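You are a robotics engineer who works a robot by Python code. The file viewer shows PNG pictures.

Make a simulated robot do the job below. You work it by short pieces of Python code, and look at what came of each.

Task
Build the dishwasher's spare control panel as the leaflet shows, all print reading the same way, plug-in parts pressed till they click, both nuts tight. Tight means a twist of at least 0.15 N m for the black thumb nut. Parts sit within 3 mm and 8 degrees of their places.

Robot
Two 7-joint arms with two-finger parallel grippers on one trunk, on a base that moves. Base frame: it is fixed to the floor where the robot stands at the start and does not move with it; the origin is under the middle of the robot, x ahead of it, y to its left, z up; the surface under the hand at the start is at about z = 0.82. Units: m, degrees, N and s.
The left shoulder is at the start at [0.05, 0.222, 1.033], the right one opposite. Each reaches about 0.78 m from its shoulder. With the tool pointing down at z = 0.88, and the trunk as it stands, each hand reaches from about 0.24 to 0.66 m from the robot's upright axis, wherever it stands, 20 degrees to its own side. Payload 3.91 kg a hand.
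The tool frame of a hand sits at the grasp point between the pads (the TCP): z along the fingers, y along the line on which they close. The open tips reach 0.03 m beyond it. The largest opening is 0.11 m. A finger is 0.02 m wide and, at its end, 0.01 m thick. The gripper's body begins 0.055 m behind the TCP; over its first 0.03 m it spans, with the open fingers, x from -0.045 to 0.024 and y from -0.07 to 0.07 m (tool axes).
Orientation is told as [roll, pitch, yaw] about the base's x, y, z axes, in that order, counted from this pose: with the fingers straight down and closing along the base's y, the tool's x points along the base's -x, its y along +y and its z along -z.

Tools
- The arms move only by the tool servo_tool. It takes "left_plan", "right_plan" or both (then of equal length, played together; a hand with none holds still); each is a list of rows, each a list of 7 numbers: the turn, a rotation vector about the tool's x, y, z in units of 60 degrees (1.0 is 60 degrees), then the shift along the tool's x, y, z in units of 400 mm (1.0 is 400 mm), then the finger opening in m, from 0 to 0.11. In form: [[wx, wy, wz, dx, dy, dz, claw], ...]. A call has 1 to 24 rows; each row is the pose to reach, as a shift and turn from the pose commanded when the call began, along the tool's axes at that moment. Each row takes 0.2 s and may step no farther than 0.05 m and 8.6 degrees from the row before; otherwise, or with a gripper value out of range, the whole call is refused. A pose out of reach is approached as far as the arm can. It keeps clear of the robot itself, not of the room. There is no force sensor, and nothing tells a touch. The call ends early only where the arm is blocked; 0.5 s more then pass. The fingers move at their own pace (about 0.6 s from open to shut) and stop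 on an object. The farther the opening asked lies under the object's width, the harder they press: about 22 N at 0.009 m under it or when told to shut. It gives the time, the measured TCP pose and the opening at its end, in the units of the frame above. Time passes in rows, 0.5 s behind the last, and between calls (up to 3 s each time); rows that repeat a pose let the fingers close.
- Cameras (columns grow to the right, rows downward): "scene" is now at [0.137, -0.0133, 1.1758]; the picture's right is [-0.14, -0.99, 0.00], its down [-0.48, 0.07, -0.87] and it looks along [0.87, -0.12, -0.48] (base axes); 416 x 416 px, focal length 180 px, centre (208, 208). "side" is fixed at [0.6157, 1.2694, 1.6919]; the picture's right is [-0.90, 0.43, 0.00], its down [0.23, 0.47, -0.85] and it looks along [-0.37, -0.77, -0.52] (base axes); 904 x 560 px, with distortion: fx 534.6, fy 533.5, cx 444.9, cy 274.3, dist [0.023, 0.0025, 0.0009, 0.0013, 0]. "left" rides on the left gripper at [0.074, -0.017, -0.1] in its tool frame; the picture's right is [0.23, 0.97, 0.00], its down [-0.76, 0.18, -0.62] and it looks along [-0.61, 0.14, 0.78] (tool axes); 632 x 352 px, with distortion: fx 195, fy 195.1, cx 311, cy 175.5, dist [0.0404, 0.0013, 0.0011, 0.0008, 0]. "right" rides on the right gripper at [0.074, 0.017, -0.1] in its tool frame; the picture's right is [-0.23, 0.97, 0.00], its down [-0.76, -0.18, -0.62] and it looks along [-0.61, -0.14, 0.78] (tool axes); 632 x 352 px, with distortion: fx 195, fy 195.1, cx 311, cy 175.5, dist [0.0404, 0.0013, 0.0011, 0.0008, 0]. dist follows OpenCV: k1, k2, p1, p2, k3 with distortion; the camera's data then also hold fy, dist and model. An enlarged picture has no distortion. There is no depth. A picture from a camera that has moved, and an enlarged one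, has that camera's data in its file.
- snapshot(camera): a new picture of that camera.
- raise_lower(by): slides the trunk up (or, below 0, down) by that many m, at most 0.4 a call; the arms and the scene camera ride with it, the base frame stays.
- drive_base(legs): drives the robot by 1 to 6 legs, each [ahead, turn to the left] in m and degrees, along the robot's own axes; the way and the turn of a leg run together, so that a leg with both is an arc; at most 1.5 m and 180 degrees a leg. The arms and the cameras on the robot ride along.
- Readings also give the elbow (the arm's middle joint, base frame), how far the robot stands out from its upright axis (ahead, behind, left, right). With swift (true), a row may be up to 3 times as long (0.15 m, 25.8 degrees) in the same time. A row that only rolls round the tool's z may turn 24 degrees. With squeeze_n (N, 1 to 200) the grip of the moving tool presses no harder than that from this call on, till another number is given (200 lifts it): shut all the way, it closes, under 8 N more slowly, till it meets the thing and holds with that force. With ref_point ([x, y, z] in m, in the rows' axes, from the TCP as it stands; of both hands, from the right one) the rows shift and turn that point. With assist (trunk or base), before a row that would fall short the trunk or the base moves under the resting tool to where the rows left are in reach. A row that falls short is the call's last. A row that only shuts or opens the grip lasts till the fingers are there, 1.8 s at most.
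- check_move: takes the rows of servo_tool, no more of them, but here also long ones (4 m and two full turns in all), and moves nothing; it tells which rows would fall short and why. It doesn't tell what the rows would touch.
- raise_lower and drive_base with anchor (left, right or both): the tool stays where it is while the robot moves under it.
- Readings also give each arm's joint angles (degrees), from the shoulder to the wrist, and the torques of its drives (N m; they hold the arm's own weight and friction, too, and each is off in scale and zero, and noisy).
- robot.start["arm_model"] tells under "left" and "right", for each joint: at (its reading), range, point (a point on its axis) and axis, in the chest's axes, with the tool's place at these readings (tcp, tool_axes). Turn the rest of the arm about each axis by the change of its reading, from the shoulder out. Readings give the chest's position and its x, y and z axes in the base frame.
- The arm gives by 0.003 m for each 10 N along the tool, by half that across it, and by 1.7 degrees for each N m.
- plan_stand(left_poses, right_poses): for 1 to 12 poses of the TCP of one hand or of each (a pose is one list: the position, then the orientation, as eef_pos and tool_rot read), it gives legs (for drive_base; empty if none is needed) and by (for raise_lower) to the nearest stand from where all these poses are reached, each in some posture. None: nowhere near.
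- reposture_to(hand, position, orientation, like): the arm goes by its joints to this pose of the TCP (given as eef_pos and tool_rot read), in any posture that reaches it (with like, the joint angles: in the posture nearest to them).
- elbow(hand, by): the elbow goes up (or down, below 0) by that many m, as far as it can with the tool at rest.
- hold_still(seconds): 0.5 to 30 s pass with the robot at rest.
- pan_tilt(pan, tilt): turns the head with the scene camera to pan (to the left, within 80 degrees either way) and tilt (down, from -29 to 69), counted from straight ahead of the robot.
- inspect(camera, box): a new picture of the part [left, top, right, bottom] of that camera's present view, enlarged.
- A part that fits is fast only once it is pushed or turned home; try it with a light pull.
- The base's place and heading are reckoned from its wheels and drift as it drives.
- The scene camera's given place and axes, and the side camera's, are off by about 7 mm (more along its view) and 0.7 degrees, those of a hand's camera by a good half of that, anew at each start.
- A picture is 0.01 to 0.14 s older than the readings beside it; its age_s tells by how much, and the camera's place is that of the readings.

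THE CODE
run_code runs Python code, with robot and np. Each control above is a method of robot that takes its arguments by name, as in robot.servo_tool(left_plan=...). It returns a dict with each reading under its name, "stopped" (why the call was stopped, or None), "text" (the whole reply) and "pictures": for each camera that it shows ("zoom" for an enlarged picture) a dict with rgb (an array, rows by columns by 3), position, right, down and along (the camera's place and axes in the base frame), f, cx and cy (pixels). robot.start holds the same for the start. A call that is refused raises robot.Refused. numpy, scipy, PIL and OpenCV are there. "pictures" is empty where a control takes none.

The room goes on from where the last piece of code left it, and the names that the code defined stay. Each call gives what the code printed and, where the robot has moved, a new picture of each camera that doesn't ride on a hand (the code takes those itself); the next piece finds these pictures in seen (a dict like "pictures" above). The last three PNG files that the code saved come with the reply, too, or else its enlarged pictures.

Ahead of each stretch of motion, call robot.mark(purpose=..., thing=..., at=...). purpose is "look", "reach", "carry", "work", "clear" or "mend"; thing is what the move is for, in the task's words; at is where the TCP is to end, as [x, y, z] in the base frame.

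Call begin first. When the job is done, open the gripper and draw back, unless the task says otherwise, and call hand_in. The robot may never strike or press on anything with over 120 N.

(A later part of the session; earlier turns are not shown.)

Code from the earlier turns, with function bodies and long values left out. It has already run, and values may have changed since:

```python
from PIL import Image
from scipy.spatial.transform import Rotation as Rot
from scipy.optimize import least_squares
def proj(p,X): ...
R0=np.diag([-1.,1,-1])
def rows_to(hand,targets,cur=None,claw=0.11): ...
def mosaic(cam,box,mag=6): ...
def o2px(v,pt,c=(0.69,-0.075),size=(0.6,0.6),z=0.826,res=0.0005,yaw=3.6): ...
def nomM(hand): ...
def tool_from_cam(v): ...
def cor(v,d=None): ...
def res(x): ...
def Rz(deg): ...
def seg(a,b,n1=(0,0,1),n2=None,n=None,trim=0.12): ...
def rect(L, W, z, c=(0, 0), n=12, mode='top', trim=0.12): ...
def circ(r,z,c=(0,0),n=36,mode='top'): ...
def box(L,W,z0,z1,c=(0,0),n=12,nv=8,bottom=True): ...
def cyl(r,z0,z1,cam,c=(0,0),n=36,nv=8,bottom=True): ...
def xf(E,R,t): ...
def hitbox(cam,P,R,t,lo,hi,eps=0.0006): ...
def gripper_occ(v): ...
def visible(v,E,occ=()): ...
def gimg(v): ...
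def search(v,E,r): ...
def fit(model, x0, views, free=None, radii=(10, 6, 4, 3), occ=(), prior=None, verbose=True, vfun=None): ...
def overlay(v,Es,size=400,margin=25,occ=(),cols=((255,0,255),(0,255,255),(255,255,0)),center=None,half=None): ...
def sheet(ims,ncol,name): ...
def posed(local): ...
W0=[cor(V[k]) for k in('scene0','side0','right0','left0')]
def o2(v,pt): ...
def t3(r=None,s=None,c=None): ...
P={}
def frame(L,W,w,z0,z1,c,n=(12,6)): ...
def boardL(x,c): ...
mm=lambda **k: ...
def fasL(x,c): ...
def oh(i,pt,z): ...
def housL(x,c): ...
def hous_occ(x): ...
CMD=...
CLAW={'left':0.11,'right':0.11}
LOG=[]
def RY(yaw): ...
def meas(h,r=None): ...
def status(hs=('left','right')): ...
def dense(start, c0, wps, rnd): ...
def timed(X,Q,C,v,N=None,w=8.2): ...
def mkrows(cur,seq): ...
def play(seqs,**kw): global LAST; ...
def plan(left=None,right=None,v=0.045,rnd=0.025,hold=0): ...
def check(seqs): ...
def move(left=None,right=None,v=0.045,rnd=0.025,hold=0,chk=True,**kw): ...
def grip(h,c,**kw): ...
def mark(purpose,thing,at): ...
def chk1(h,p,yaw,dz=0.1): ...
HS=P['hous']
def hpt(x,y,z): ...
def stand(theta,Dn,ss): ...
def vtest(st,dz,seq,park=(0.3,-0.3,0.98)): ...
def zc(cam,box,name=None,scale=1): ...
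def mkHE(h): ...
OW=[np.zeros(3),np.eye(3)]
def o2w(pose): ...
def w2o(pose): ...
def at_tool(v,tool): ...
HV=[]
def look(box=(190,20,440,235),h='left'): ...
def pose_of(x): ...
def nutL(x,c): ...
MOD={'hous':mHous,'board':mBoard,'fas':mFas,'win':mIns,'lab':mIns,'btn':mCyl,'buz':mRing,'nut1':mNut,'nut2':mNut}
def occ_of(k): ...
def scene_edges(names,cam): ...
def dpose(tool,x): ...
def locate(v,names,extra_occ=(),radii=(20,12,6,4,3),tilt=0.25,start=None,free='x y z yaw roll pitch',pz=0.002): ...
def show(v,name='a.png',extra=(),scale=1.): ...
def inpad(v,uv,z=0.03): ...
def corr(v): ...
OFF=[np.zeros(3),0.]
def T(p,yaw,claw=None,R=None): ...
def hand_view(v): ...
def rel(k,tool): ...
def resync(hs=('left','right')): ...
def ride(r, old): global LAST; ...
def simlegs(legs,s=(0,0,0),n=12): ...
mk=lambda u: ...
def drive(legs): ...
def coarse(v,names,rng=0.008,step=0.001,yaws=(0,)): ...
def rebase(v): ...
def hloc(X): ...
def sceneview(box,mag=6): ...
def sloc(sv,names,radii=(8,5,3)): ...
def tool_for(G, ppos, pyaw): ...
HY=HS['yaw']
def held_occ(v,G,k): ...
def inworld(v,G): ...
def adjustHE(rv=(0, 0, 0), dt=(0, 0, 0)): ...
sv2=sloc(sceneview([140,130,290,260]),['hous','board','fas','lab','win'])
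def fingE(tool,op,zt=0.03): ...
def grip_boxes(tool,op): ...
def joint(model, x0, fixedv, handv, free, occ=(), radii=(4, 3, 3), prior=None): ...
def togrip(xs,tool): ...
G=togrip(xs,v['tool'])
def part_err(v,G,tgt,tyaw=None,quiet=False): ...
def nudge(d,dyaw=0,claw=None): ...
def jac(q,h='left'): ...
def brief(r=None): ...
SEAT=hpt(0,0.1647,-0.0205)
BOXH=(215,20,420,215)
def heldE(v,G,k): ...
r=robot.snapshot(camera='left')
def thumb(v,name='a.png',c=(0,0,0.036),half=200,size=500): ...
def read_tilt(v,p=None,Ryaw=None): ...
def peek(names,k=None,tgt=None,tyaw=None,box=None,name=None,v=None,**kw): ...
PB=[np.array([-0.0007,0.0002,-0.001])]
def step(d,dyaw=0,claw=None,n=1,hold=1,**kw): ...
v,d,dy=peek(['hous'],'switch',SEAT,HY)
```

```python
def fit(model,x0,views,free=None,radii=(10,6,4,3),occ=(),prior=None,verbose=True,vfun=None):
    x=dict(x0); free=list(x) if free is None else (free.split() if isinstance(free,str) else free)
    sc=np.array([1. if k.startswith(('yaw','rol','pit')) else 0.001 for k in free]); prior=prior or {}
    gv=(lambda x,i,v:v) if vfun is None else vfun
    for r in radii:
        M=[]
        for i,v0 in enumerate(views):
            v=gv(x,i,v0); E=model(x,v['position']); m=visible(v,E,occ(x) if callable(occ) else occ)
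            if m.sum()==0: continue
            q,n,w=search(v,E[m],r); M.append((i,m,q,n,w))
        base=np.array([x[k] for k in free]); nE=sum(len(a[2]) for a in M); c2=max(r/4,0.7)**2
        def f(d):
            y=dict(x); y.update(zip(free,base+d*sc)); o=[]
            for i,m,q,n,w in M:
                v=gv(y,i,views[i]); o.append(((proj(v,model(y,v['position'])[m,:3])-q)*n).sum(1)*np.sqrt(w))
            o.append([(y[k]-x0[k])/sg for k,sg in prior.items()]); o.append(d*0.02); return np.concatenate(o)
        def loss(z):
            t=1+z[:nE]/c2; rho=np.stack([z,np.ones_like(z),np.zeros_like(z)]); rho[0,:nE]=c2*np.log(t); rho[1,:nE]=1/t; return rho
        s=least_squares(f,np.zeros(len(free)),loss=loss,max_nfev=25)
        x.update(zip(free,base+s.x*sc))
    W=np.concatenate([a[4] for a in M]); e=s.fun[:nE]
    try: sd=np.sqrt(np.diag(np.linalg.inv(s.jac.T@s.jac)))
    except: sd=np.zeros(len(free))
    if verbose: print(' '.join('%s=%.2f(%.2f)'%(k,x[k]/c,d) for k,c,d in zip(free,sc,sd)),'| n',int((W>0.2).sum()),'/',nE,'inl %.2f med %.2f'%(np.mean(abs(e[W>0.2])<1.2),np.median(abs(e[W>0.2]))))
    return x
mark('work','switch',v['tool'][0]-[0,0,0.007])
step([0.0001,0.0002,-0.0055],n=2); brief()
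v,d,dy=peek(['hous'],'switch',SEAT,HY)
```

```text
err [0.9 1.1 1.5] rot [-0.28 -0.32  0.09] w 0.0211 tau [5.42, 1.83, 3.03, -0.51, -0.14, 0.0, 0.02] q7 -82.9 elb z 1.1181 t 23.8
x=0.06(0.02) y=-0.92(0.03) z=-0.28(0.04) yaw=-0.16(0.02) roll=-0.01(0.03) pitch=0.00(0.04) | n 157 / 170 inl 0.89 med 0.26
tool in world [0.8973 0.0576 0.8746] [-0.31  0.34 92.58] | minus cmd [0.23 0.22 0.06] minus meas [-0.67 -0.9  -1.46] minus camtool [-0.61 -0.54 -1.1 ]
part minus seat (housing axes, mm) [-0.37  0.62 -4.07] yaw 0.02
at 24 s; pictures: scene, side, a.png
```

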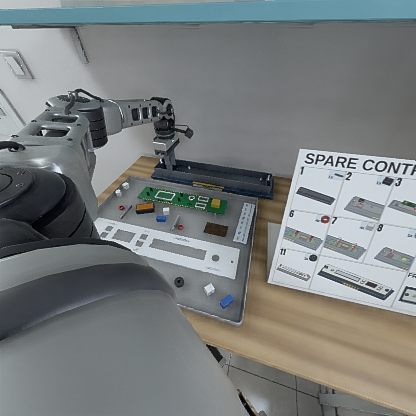

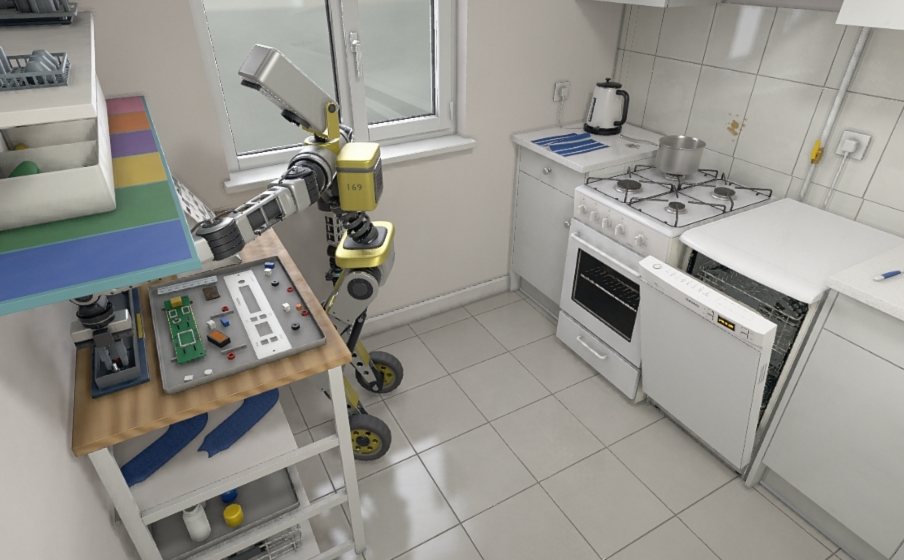

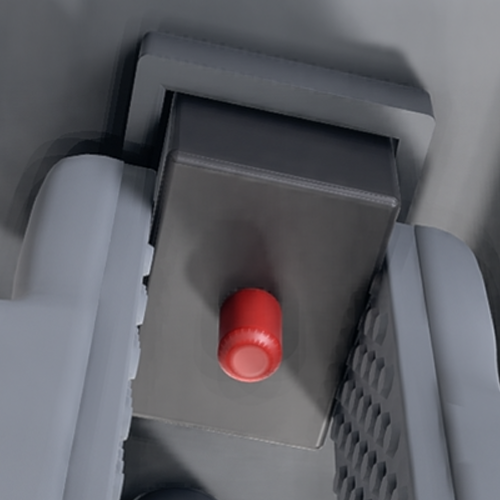

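```python
def slip(v,k,free='z'):
    g=fit(MOD[k],G,[hand_view(v)],free=free,radii=(8,5,3),verbose=False); print('in-hand change mm',{a:round((g[a]-G[a])*1000,2) for a in free.split()}); return g
step([0,-0.0003,-0.0035],n=2); brief()
v,d,dy=peek(['hous'],'switch',SEAT,HY); slip(v,'switch')
step([0,0,-0.0035],n=2); brief()
v,d,dy=peek(['hous'],'switch',SEAT,HY); slip(v,'switch')
```

```text
err [0.9 0.4 3.9] rot [-0.08 -0.3   0.09] w 0.0211 tau [3.64, 1.12, 1.99, -0.47, 0.04, -0.02, 0.0] q7 -82.9 elb z 1.1138 t 24.5
x=0.10(0.02) y=-0.74(0.03) z=-0.38(0.04) yaw=-0.14(0.02) roll=-0.01(0.03) pitch=-0.00(0.04) | n 155 / 164 inl 0.91 med 0.27
tool in world [0.8976 0.0572 0.8737] [-0.27  0.15 92.59] | minus cmd [0.59 0.04 2.64] minus meas [-0.3  -0.38 -1.29] minus camtool [-0.9  -0.71 -1.47]
part minus seat (housing axes, mm) [-0.06  0.25 -5.01] yaw 0.03
in-hand change mm {'z': np.float64(-0.33)}
err [0.8 0.4 7.3] rot [-0.07 -0.5   0.09] w 0.0211 tau [2.32, 0.56, 0.96, 0.63, 0.37, 0.63, 0.09] q7 -82.8 elb z 1.1138 t 25.2
x=0.49(0.02) y=-0.59(0.03) z=0.18(0.04) yaw=-0.10(0.02) roll=-0.00(0.03) pitch=-0.01(0.04) | n 154 / 163 inl 0.88 med 0.28
tool in world [0.8975 0.0571 0.8736] [-0.49  0.18 92.63] | minus cmd [0.48 0.04 6.08] minus meas [-0.32 -0.38 -1.25] minus camtool [-0.11 -0.39 -0.39]
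part minus seat (housing axes, mm) [-0.04  0.23 -5.07] yaw 0.07
in-hand change mm {'z': np.float64(-0.27)}
at 25 s; pictures: scene, side, a.png
```

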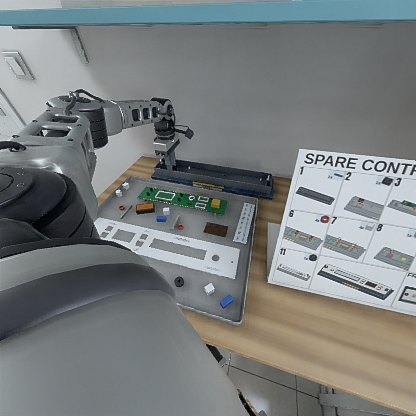

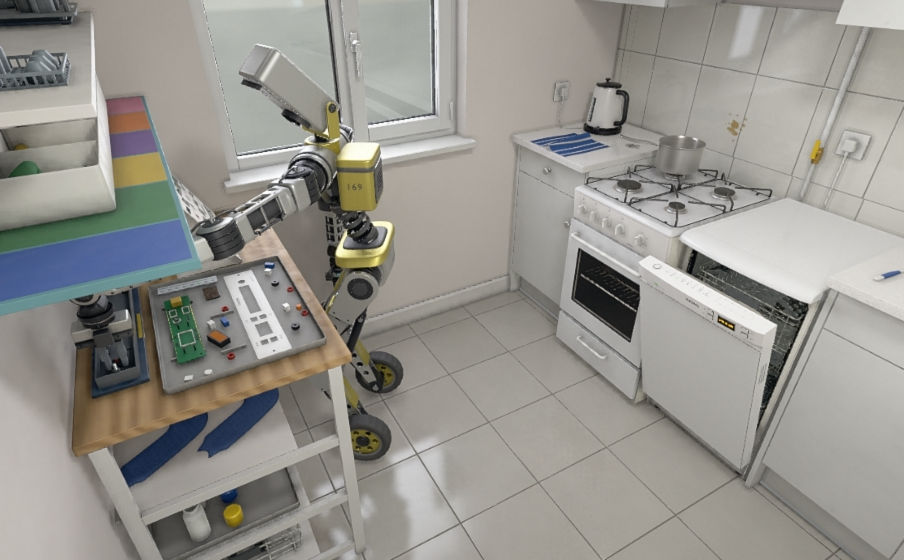

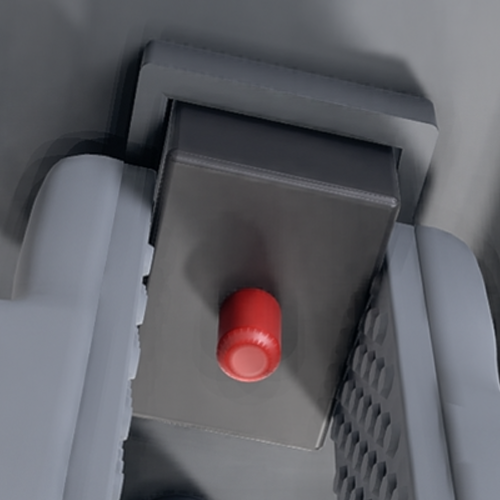

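```python
sd=cor(mosaic('side',[70,320,160,400]))
def sockE(x,c):
    return np.vstack([rect(HS['kW'],HS['kL'],x['zo'],(0,HS['ky']),(14,14),'bot'),rect(HS['kW']-2*HS['kw'],HS['kL']-2*HS['kw'],x['zi'],(0,HS['ky']),(14,14),'in',trim=0.25),rect(HS['kW'],HS['kL'],x['zt'],(0,HS['ky']),(14,14)),rect(HS['kW']-2*HS['kw'],HS['kL']-2*HS['kw'],x['zt'],(0,HS['ky']),(14,14))])
mS=posed(sockE); x0=dict(x=HS['x'],y=HS['y'],z=HS['z'],yaw=HY,zo=-.0269,zi=-.0269,zt=-.0205)
xs=fit(mS,x0,[W0[1],HV[3]],free='zo zi zt',radii=(5,3,3),occ=hous_occ(HS)+held_occ(HV[3],G,'switch')[:0])
FE=fingE(v['tool'],v['open'])
c=hpt(0,0.1647,-0.02)
sheet([overlay(sd,[FE,heldE(v,G,'switch')],700,center=c,half=50),overlay(sd,FE[:1],700,center=c,half=50),overlay(W0[1],mS(xs,W0[1]['position']),700,center=c,half=50),overlay(HV[3],mS(xs,HV[3]['position']),700,center=c,half=170)],2,'a.png')
```

```text
zo=-26.39(0.13) zi=-26.30(0.12) zt=-20.37(0.06) | n 214 / 285 inl 0.88 med 0.24
at 25 s; pictures: a.png
```

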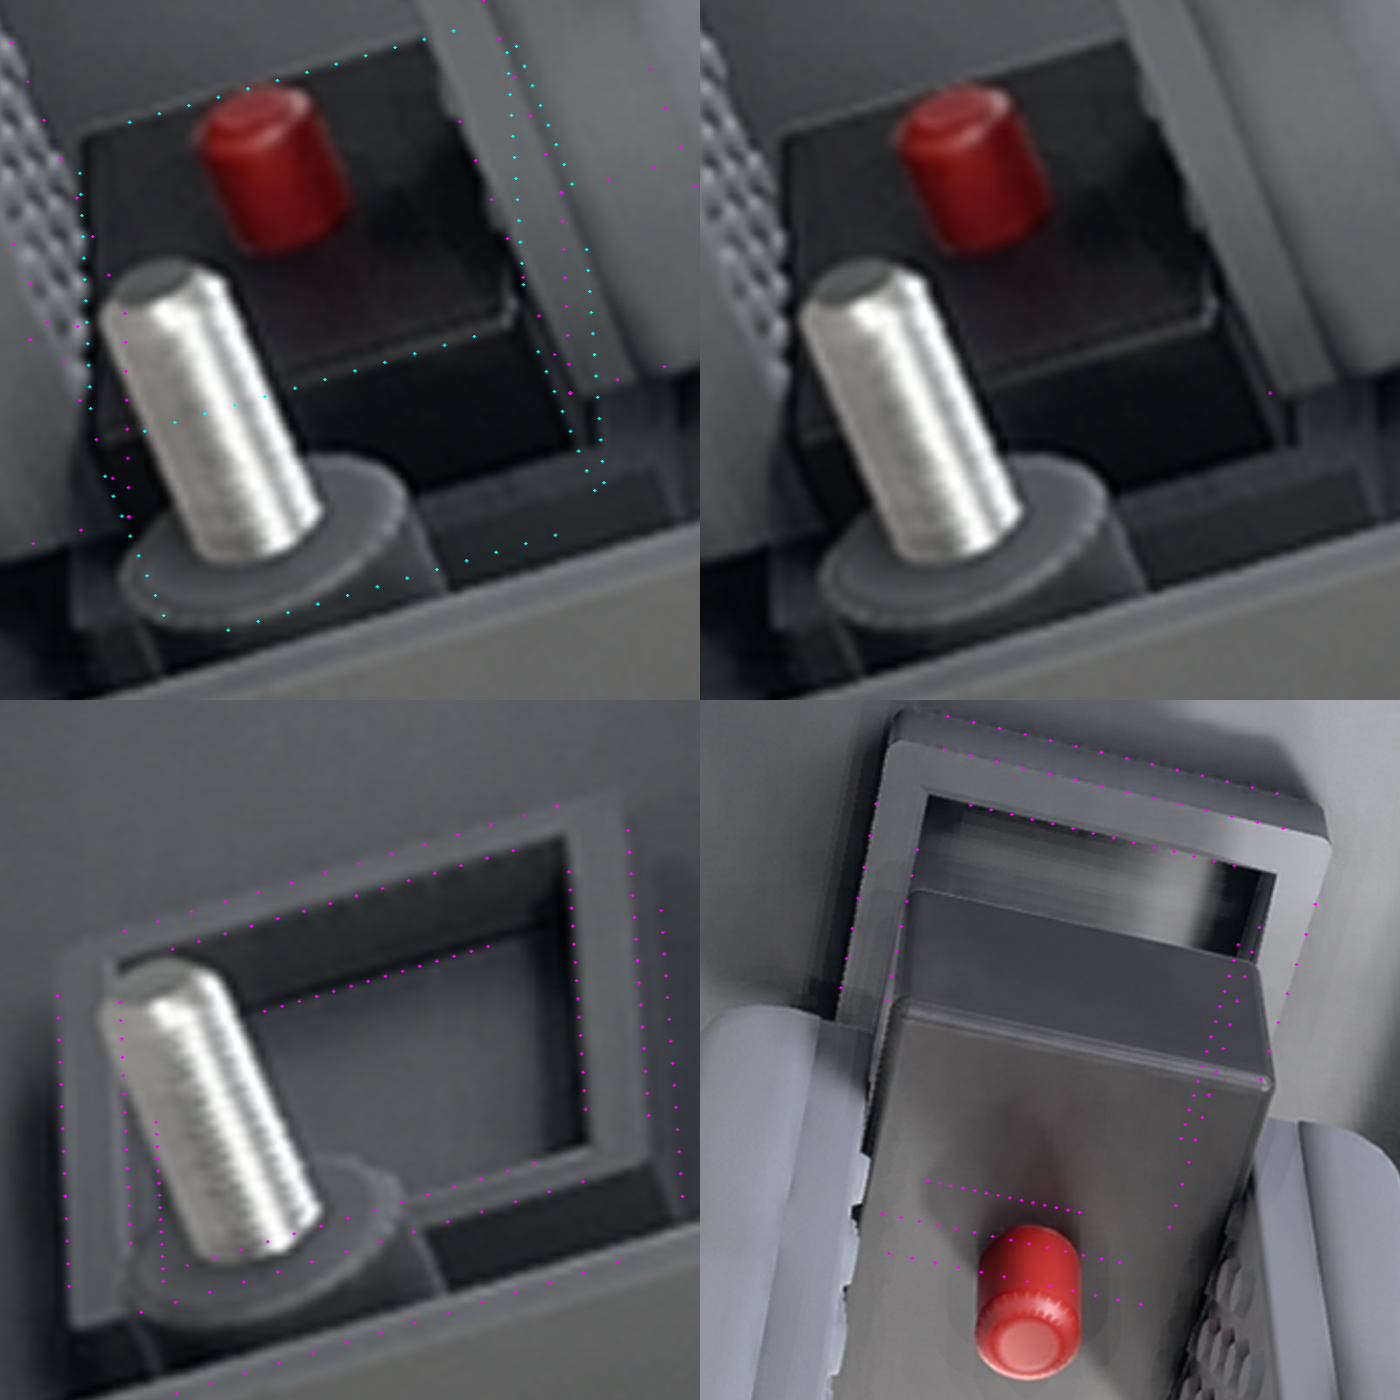

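```python
step([0,0,-0.004],n=2); brief()
v,d,dy=peek(['hous'],'switch',SEAT,HY); slip(v,'switch')
```

```text
err [ 0.8  0.4 11.3] rot [-0.07 -0.5   0.09] w 0.0211 tau [0.04, -0.46, -0.25, 1.02, 0.71, 0.33, 0.08] q7 -83.0 elb z 1.1127 t 25.9
x=0.47(0.02) y=-0.59(0.03) z=0.17(0.04) yaw=-0.10(0.02) roll=-0.01(0.03) pitch=-0.01(0.04) | n 154 / 163 inl 0.88 med 0.29
tool in world [0.8975 0.0572 0.8736] [-0.53  0.18 92.63] | minus cmd [ 0.47  0.04 10.06] minus meas [-0.33 -0.38 -1.27] minus camtool [-0.13 -0.4  -0.39]
part minus seat (housing axes, mm) [-0.03  0.23 -5.09] yaw 0.07
in-hand change mm {'z': np.float64(-0.26)}
at 26 s; pictures: scene, side, a.png
```

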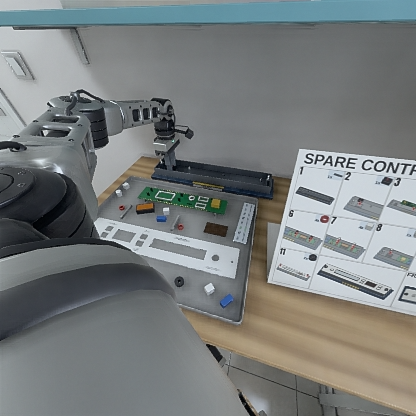

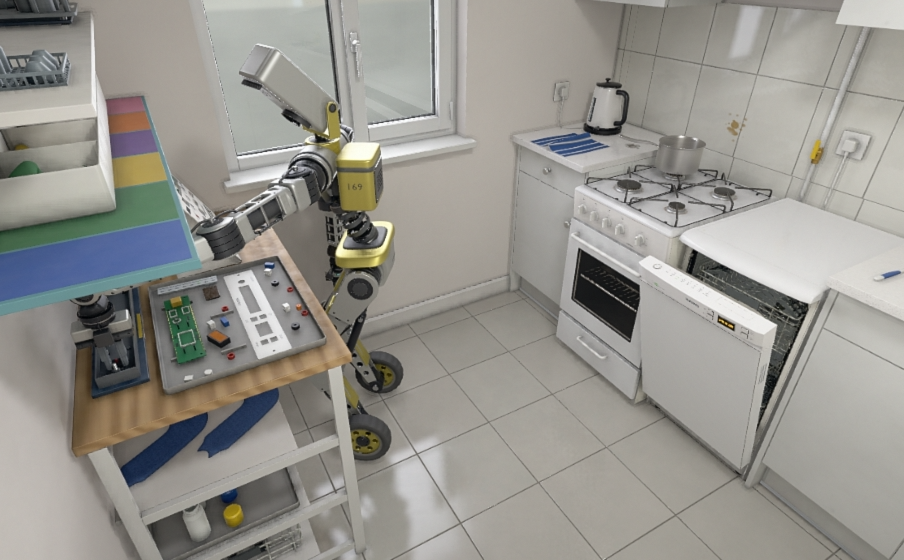

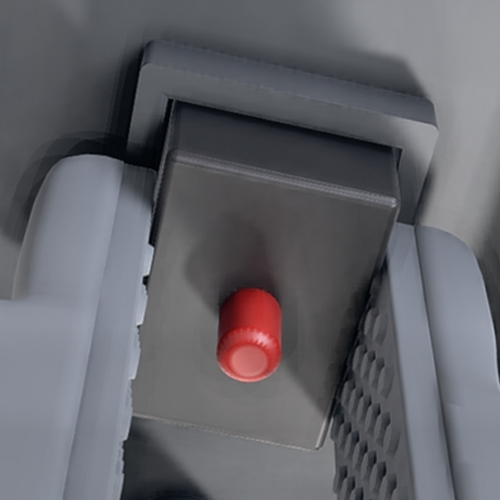

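```python
step([0,0,0.0128],n=3); brief()
v,d,dy=peek(['hous'],'switch',SEAT,HY); slip(v,'switch')
```

```text
err [ 0.9  0.4 -1.5] rot [-0.08 -0.4  -0.01] w 0.0211 tau [6.72, 2.94, 4.21, -0.45, 0.3, 0.65, -0.03] q7 -82.3 elb z 1.1142 t 26.8
x=0.46(0.02) y=-0.57(0.03) z=0.16(0.04) yaw=-0.16(0.02) roll=-0.00(0.03) pitch=-0.00(0.04) | n 157 / 165 inl 0.90 med 0.27
tool in world [0.8976 0.0572 0.8736] [-0.39  0.19 92.58] | minus cmd [ 0.56  0.05 -2.74] minus meas [-0.34 -0.37 -1.26] minus camtool [-0.13 -0.37 -0.41]
part minus seat (housing axes, mm) [-0.02  0.23 -5.08] yaw 0.01
in-hand change mm {'z': np.float64(-0.27)}
at 27 s; pictures: scene, side, a.png
```

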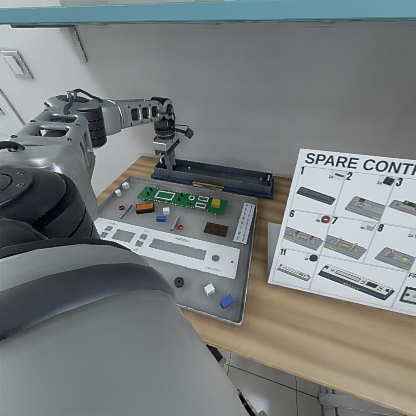

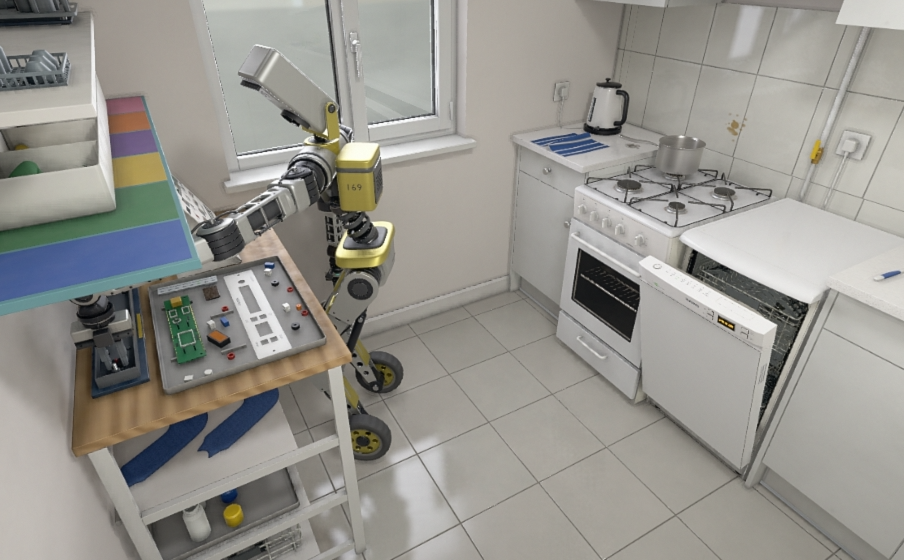

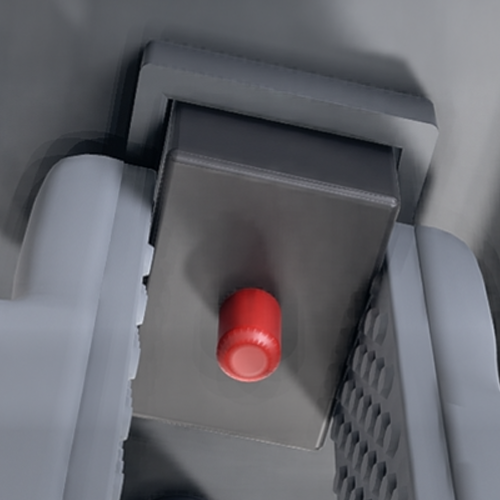

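```python
step([0,0,0.0015]); brief()
v,d,dy=peek(['hous'],'switch',SEAT,HY); slip(v,'switch')
```

```text
err [ 0.9  0.4 -3. ] rot [-0.18 -0.41 -0.01] w 0.0211 tau [7.02, 2.8, 4.35, -0.94, 0.19, 0.86, -0.07] q7 -82.3 elb z 1.1142 t 27.3
x=0.47(0.02) y=-0.52(0.03) z=0.16(0.04) yaw=-0.16(0.02) roll=0.00(0.03) pitch=-0.00(0.04) | n 154 / 164 inl 0.91 med 0.28
tool in world [0.8976 0.0572 0.8736] [-0.39  0.24 92.57] | minus cmd [ 0.55  0.09 -4.25] minus meas [-0.34 -0.34 -1.28] minus camtool [-0.13 -0.31 -0.41]
part minus seat (housing axes, mm) [-0.03  0.23 -5.09] yaw 0.01
in-hand change mm {'z': np.float64(-0.29)}
at 27 s; pictures: scene, side, a.png
```

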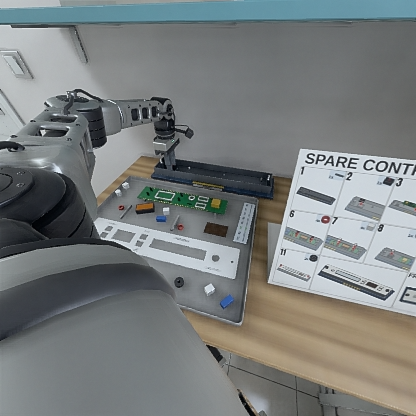

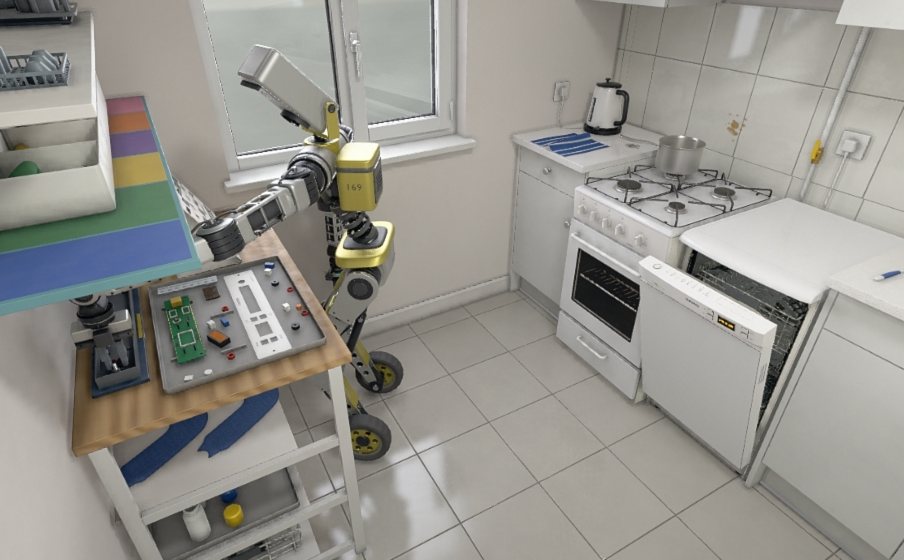

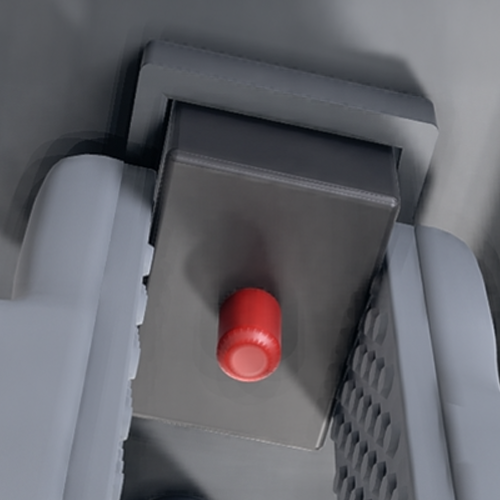

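```python
def setP(k,t,yaw=None,**kw):
    P[k]=dict(P[k],x=t[0],y=t[1],z=t[2],**kw)
    if yaw is not None: P[k]['yaw']=yaw
setP('switch',hpt(0,0.1647,-0.026),HY,L=.0299,W=.0216,H=.0148); HELD=set()
OFF[:]=[np.array([-0.0005,-0.0001,0.0]),0.15]
def bpt(x,y,z): t,R=pose_of(P['board']); return t+R@np.array([x,y,z])
gp=bpt(0,P['board']['py1'],0.0325); gy=P['board']['yaw']-90
mark('clear','switch',CMD['left'][0]+[0,0,0.05])
step([0,0,-0.004],claw=0.029,hold=1)
mark('reach','board',gp+[0,0,0.024])
p=o2w(CMD['left'])[0]
move(left=[T([p[0],p[1],0.93],92.6),T([gp[0],gp[1],0.93],gy,0.038),T(gp+[0,0,0.024],gy)],rnd=0.025,hold=1); brief()
v=peek(['board'],box=(170,10,460,235),name='a.png')
```

```text
err [ 0.9 -0.2  0.4] rot [-0.19 -0.12  0.39] w 0.0381 tau [3.77, 1.93, 5.03, 0.16, 0.01, -0.02, -0.03] q7 -41.9 elb z 1.1324 t 30.1
x=0.08(0.04) y=-0.14(0.03) z=-0.68(0.05) yaw=0.28(0.01) roll=-0.01(0.03) pitch=-0.01(0.04) | n 414 / 421 inl 0.68 med 0.80
tool in world [ 0.752  -0.0499  0.8891] [-0.14  0.2  94.91] | minus cmd [-0.25  0.05 -1.37] minus meas [-1.17  0.26 -1.76] minus camtool [-0.06 -0.13 -1.59]
at 30 s; pictures: scene, side, a.png
```

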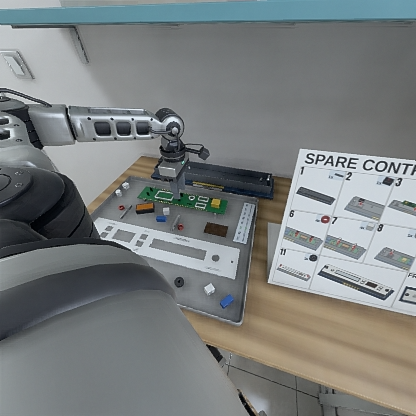

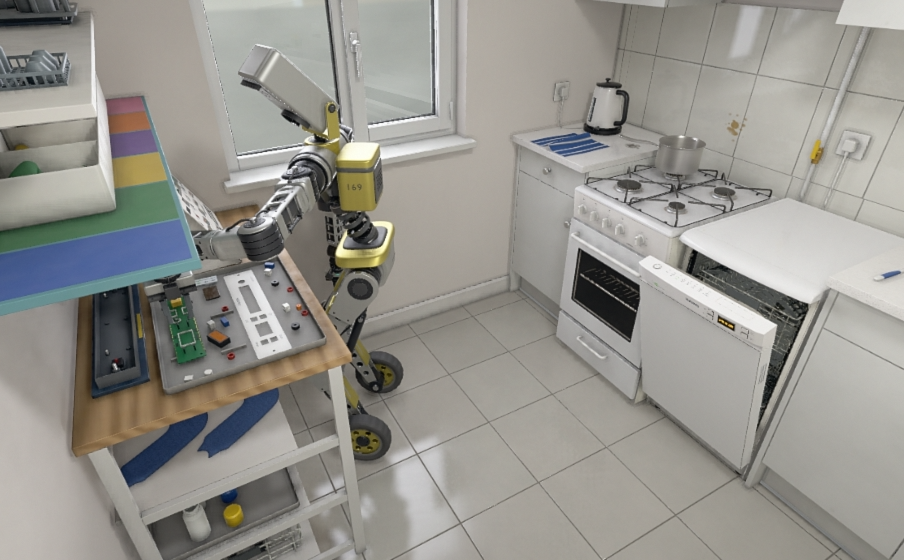

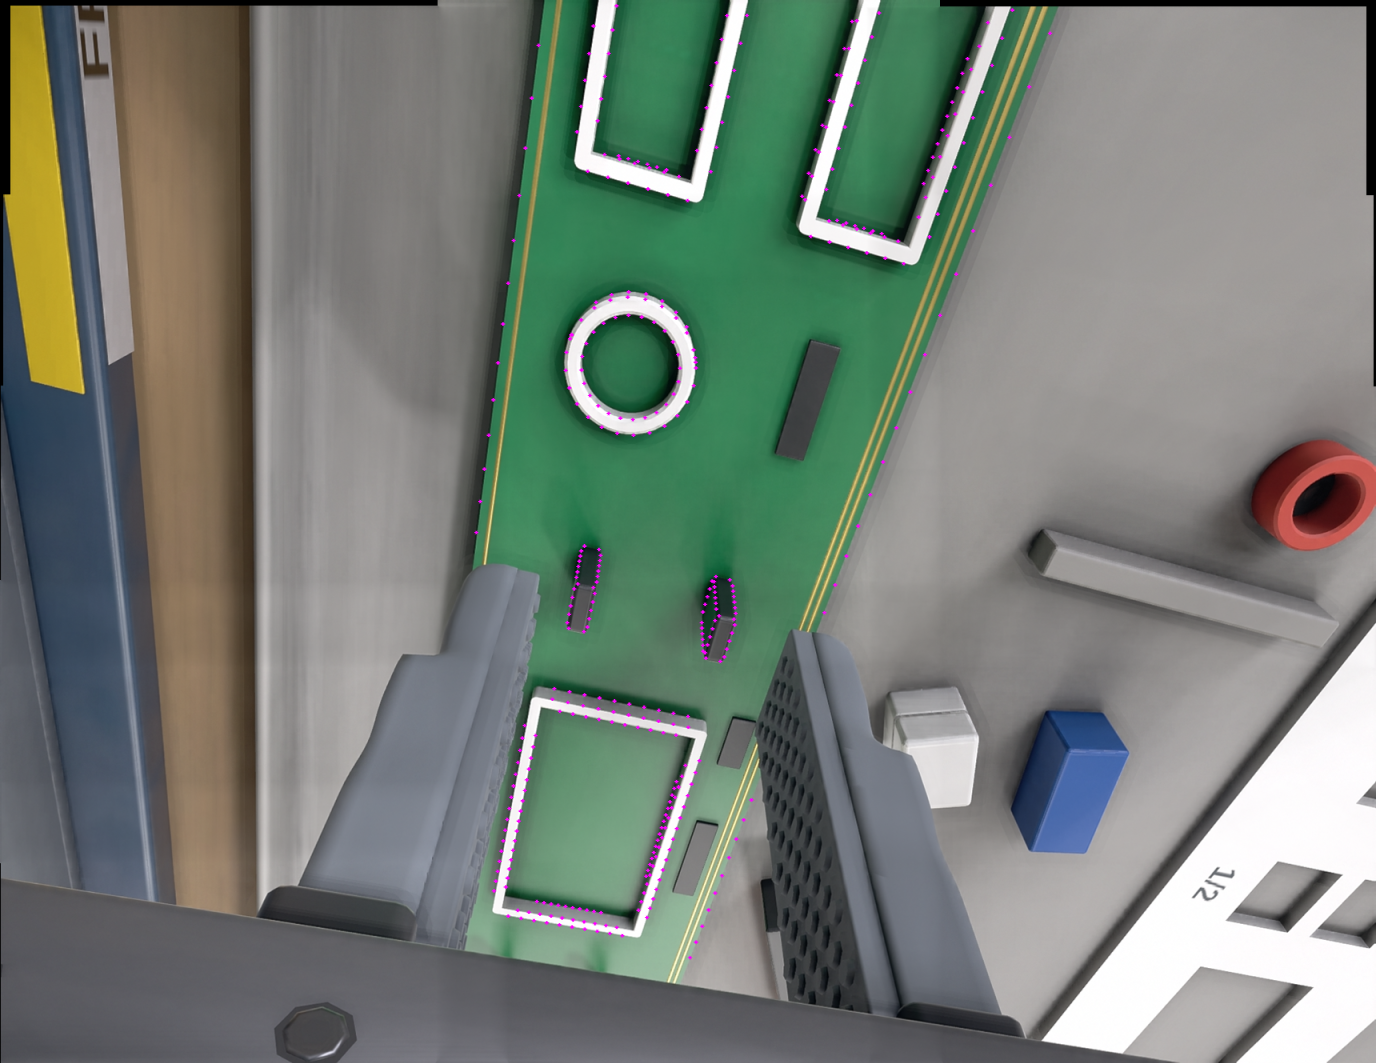

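```python
vb=v
def boardL(x,c):
    o=[rect(x['W'],x['L'],0,n=(12,70),trim=0.03)]
    o+=[circ(x['hr'],0,(x['hx'],s*x['hy']),16) for s in(1,-1)]
    o.append(frame(x['dW'],x['dL'],x['fw'],0,x['fh'],(0,x['dy']),(10,16)))
    o+=[frame(x['rW'],x['rL'],x['fw'],0,x['fh'],(s*x['rx'],x['ry']),(8,12)) for s in(1,-1)]
    o+=[cyl(x['br'],0,x['fh'],c,(x['bx'],x['by']),24,2),circ(x['br']-x['fw'],x['fh'],(x['bx'],x['by']),24)]
    o+=[box(x['pW'],x['pL'],0,x['pH'],(s*x['px'],y),n=(3,6),nv=6) for s in(1,-1) for y in(x['py1'],x['py2'])]
    o.append(box(x['tW'],x['tL'],0,x['tH'],(x['tx'],x['ty']),n=6,nv=3))
    return np.vstack(o)
mBoard=posed(boardL); MOD['board']=mBoard
P['board']['tx']=0.0; P['board']['tW']=0.026; P['board']['tL']=0.026
fr='W dW dL fw fh dy rW rL rx ry br bx by pW pL pH px py1 py2 hr hx hy L'
Bn=joint(mBoard,P['board'],[W0[0],W0[1],W0[2],sv2],[vb,HV[2]],fr,occ=occ_of('board'),radii=(4,3,2.5))
P['board'].update(Bn)
v=peek(['board'],v=vb); Image.fromarray(overlay(v,[v['E']],1200,occ=v['occ'],center=bpt(0,0.01,0),half=430)).save('a.png')
```

```text
W=63.86(0.05) dW=35.15(0.04) dL=61.04(0.07) fw=2.18(0.02) fh=3.85(0.02) dy=-61.85(0.05) rW=18.17(0.03) rL=33.20(0.05) rx=16.01(0.02) ry=70.89(0.03) br=9.92(0.02) bx=-11.93(0.04) by=31.00(0.04) pW=3.29(0.04) pL=8.28(0.06) pH=14.77(0.05) px=11.96(0.02) py1=-4.98(0.04) py2=-118.66(0.08) hr=2.69(0.04) hx=22.15(0.06) hy=142.67(0.07) L=304.96(0.12) x_0=0.03(0.08) y_0=-0.14(0.06) z_0=0.31(0.09) yaw_0=-0.10(0.01) roll_0=-0.03(0.06) pitch_0=-0.05(0.09) x_1=-0.47(0.16) y_1=-0.53(0.18) z_1=-0.61(0.22) yaw_1=0.10(0.04) roll_1=0.14(0.05) pitch_1=-0.29(0.08) | n 3622 / 3673 inl 0.90 med 0.26
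x=0.16(0.03) y=-0.26(0.03) z=-0.43(0.04) yaw=0.18(0.01) roll=-0.03(0.02) pitch=-0.01(0.04) | n 472 / 477 inl 0.86 med 0.34
tool in world [ 0.7521 -0.05    0.8894] [-0.14  0.22 94.81] | minus cmd [-0.17 -0.07 -1.12] minus meas [-1.1   0.14 -1.51] minus camtool [ 0.01 -0.26 -1.34]
at 30 s; pictures: a.png
```

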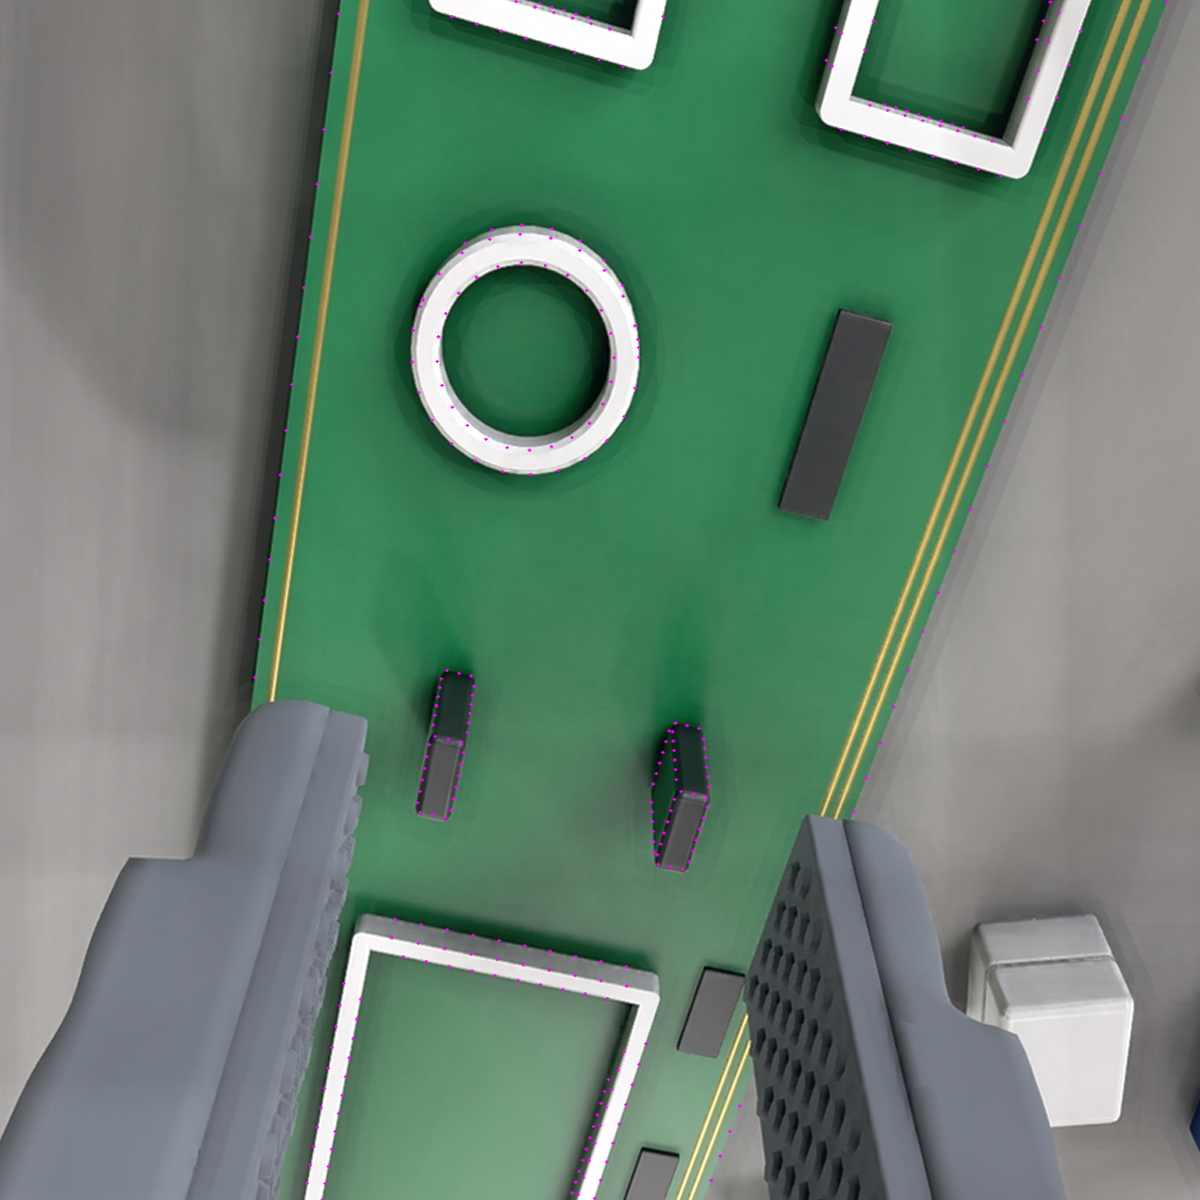

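```python
OFF[:]=corr(v); print(OFF)
mark('reach','board',gp)
move(left=[T(gp,gy,0.034)],v=0.015); grip('left',0.0); brief()
HELD={'board'}; G=rel('board',(gp,RY(gy))); G['roll']=0.;G['pitch']=0.
mark('carry','board',gp+[0,0,0.07])
move(left=[T(gp+[0,0,0.068],gy)],v=0.025,hold=1); brief()
v=look((170,10,460,235))
G=fit(mBoard,G,[hand_view(v)],free='x y z yaw roll pitch',radii=(20,12,6,4,3),occ=lambda x:[])
v['E']=heldE(v,G,'board'); v['occ']=[]; show(v,scale=0.7)
```

```text
[array([0.0002, 0.0001, 0.0011]), np.float64(-0.17880480354110834)]
err [ 1.3 -1.5  0.4] rot [-0.19 -0.12  0.22] w 0.0268 tau [3.65, 2.44, 4.74, 0.36, -0.04, 0.06, 0.01] q7 -42.3 elb z 1.1288 t 32.1
err [-0.5  0.8  0.7] rot [-0.09 -0.11  0.22] w 0.0268 tau [3.94, 1.31, 5.14, -0.07, 0.03, 0.01, -0.03] q7 -42.9 elb z 1.1367 t 33.3
x=-4.19(0.02) y=-0.05(0.01) z=-32.36(0.04) yaw=90.08(0.01) roll=-0.36(0.04) pitch=-0.35(0.08) | n 359 / 359 inl 0.84 med 0.42
at 33 s; pictures: scene, side, a.png
```

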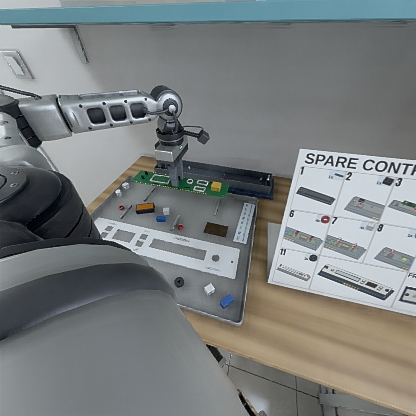

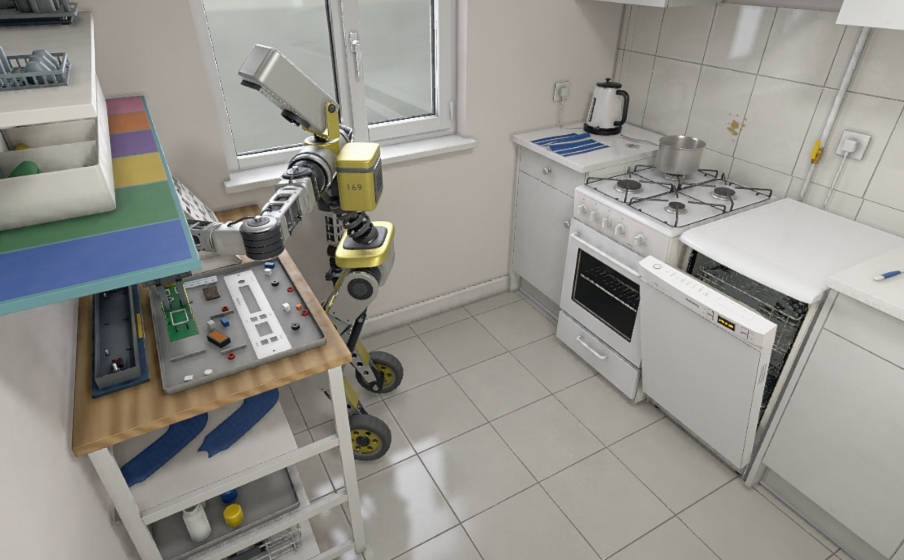

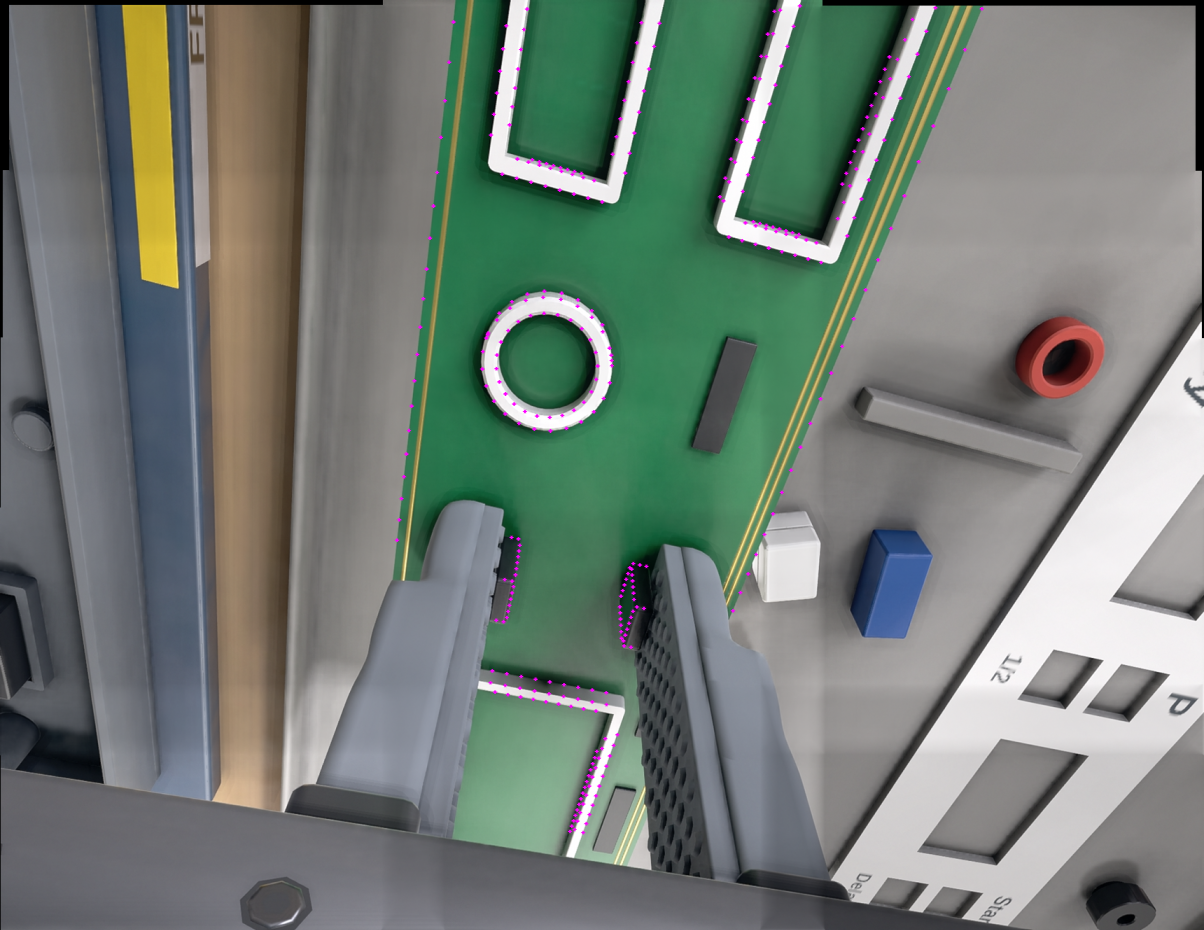

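```python
BSEAT=hpt(0,HS['py'],-0.0200)
tp,ty=tool_for(G,BSEAT+[0,0,0.023],HY+360); print(tp,ty)
OFF[:]=[np.array([-0.0003,0.0,0.0005]),0.0]
mark('carry','board',tp)
z=0.9345
move(left=[T([0.76,-0.08,z],184),T([0.83,-0.135,z],255),T([tp[0],tp[1],z],ty),T(tp,ty)],rnd=0.03,hold=1); brief()
def held_occ(v,G,k):
    p,R=v['tool']; Rh=R@R0.T; t,Rg=pose_of(G); e=0.001
    a,b=(G['r'],G['r']) if 'r' in G else (G['W']/2,G['L']/2)
    z0,z1=(-0.004,0.0) if k in('board','fas') else (-e/2,G['H']+e)
    return [(Rh@Rg,p+Rh@t,(-a-e,-b-e,z0),(a+e,b+e,z1))]
v=look((130,0,500,235))
G=fit(mBoard,G,[hand_view(v)],free='x y z yaw roll pitch',radii=(8,6,4,3))
v,d,dy=peek(['hous'],'board',BSEAT,HY,v=v); show(v,extra=[heldE(v,G,'board')],scale=0.65)
```

```text
[ 0.9105 -0.1559  0.8981] 273.3232316705528
err [2.2 0.1 0.9] rot [ 0.01 -0.2   0.3 ] w 0.0268 tau [9.44, 1.9, 4.66, 0.36, -0.11, 0.02, 0.07] q7 126.6 elb z 1.1074 t 39.3
x=-4.23(0.01) y=-0.08(0.01) z=-32.20(0.04) yaw=90.09(0.01) roll=-0.27(0.04) pitch=-0.22(0.08) | n 378 / 380 inl 0.84 med 0.32
x=-0.29(0.04) y=0.56(0.12) z=-0.04(0.05) yaw=-0.05(0.03) roll=-0.00(0.04) pitch=0.03(0.03) | n 91 / 91 inl 1.00 med 0.26
tool in world [ 0.9116 -0.1554  0.8989] [  0.1    0.11 -86.73] | minus cmd [1.39 0.46 0.22] minus meas [-0.84  0.4  -0.73] minus camtool [-1.14  1.12 -1.36]
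part minus seat (housing axes, mm) [ 1.15  0.5  23.88] yaw -0.04
at 39 s; pictures: scene, side, a.png
```

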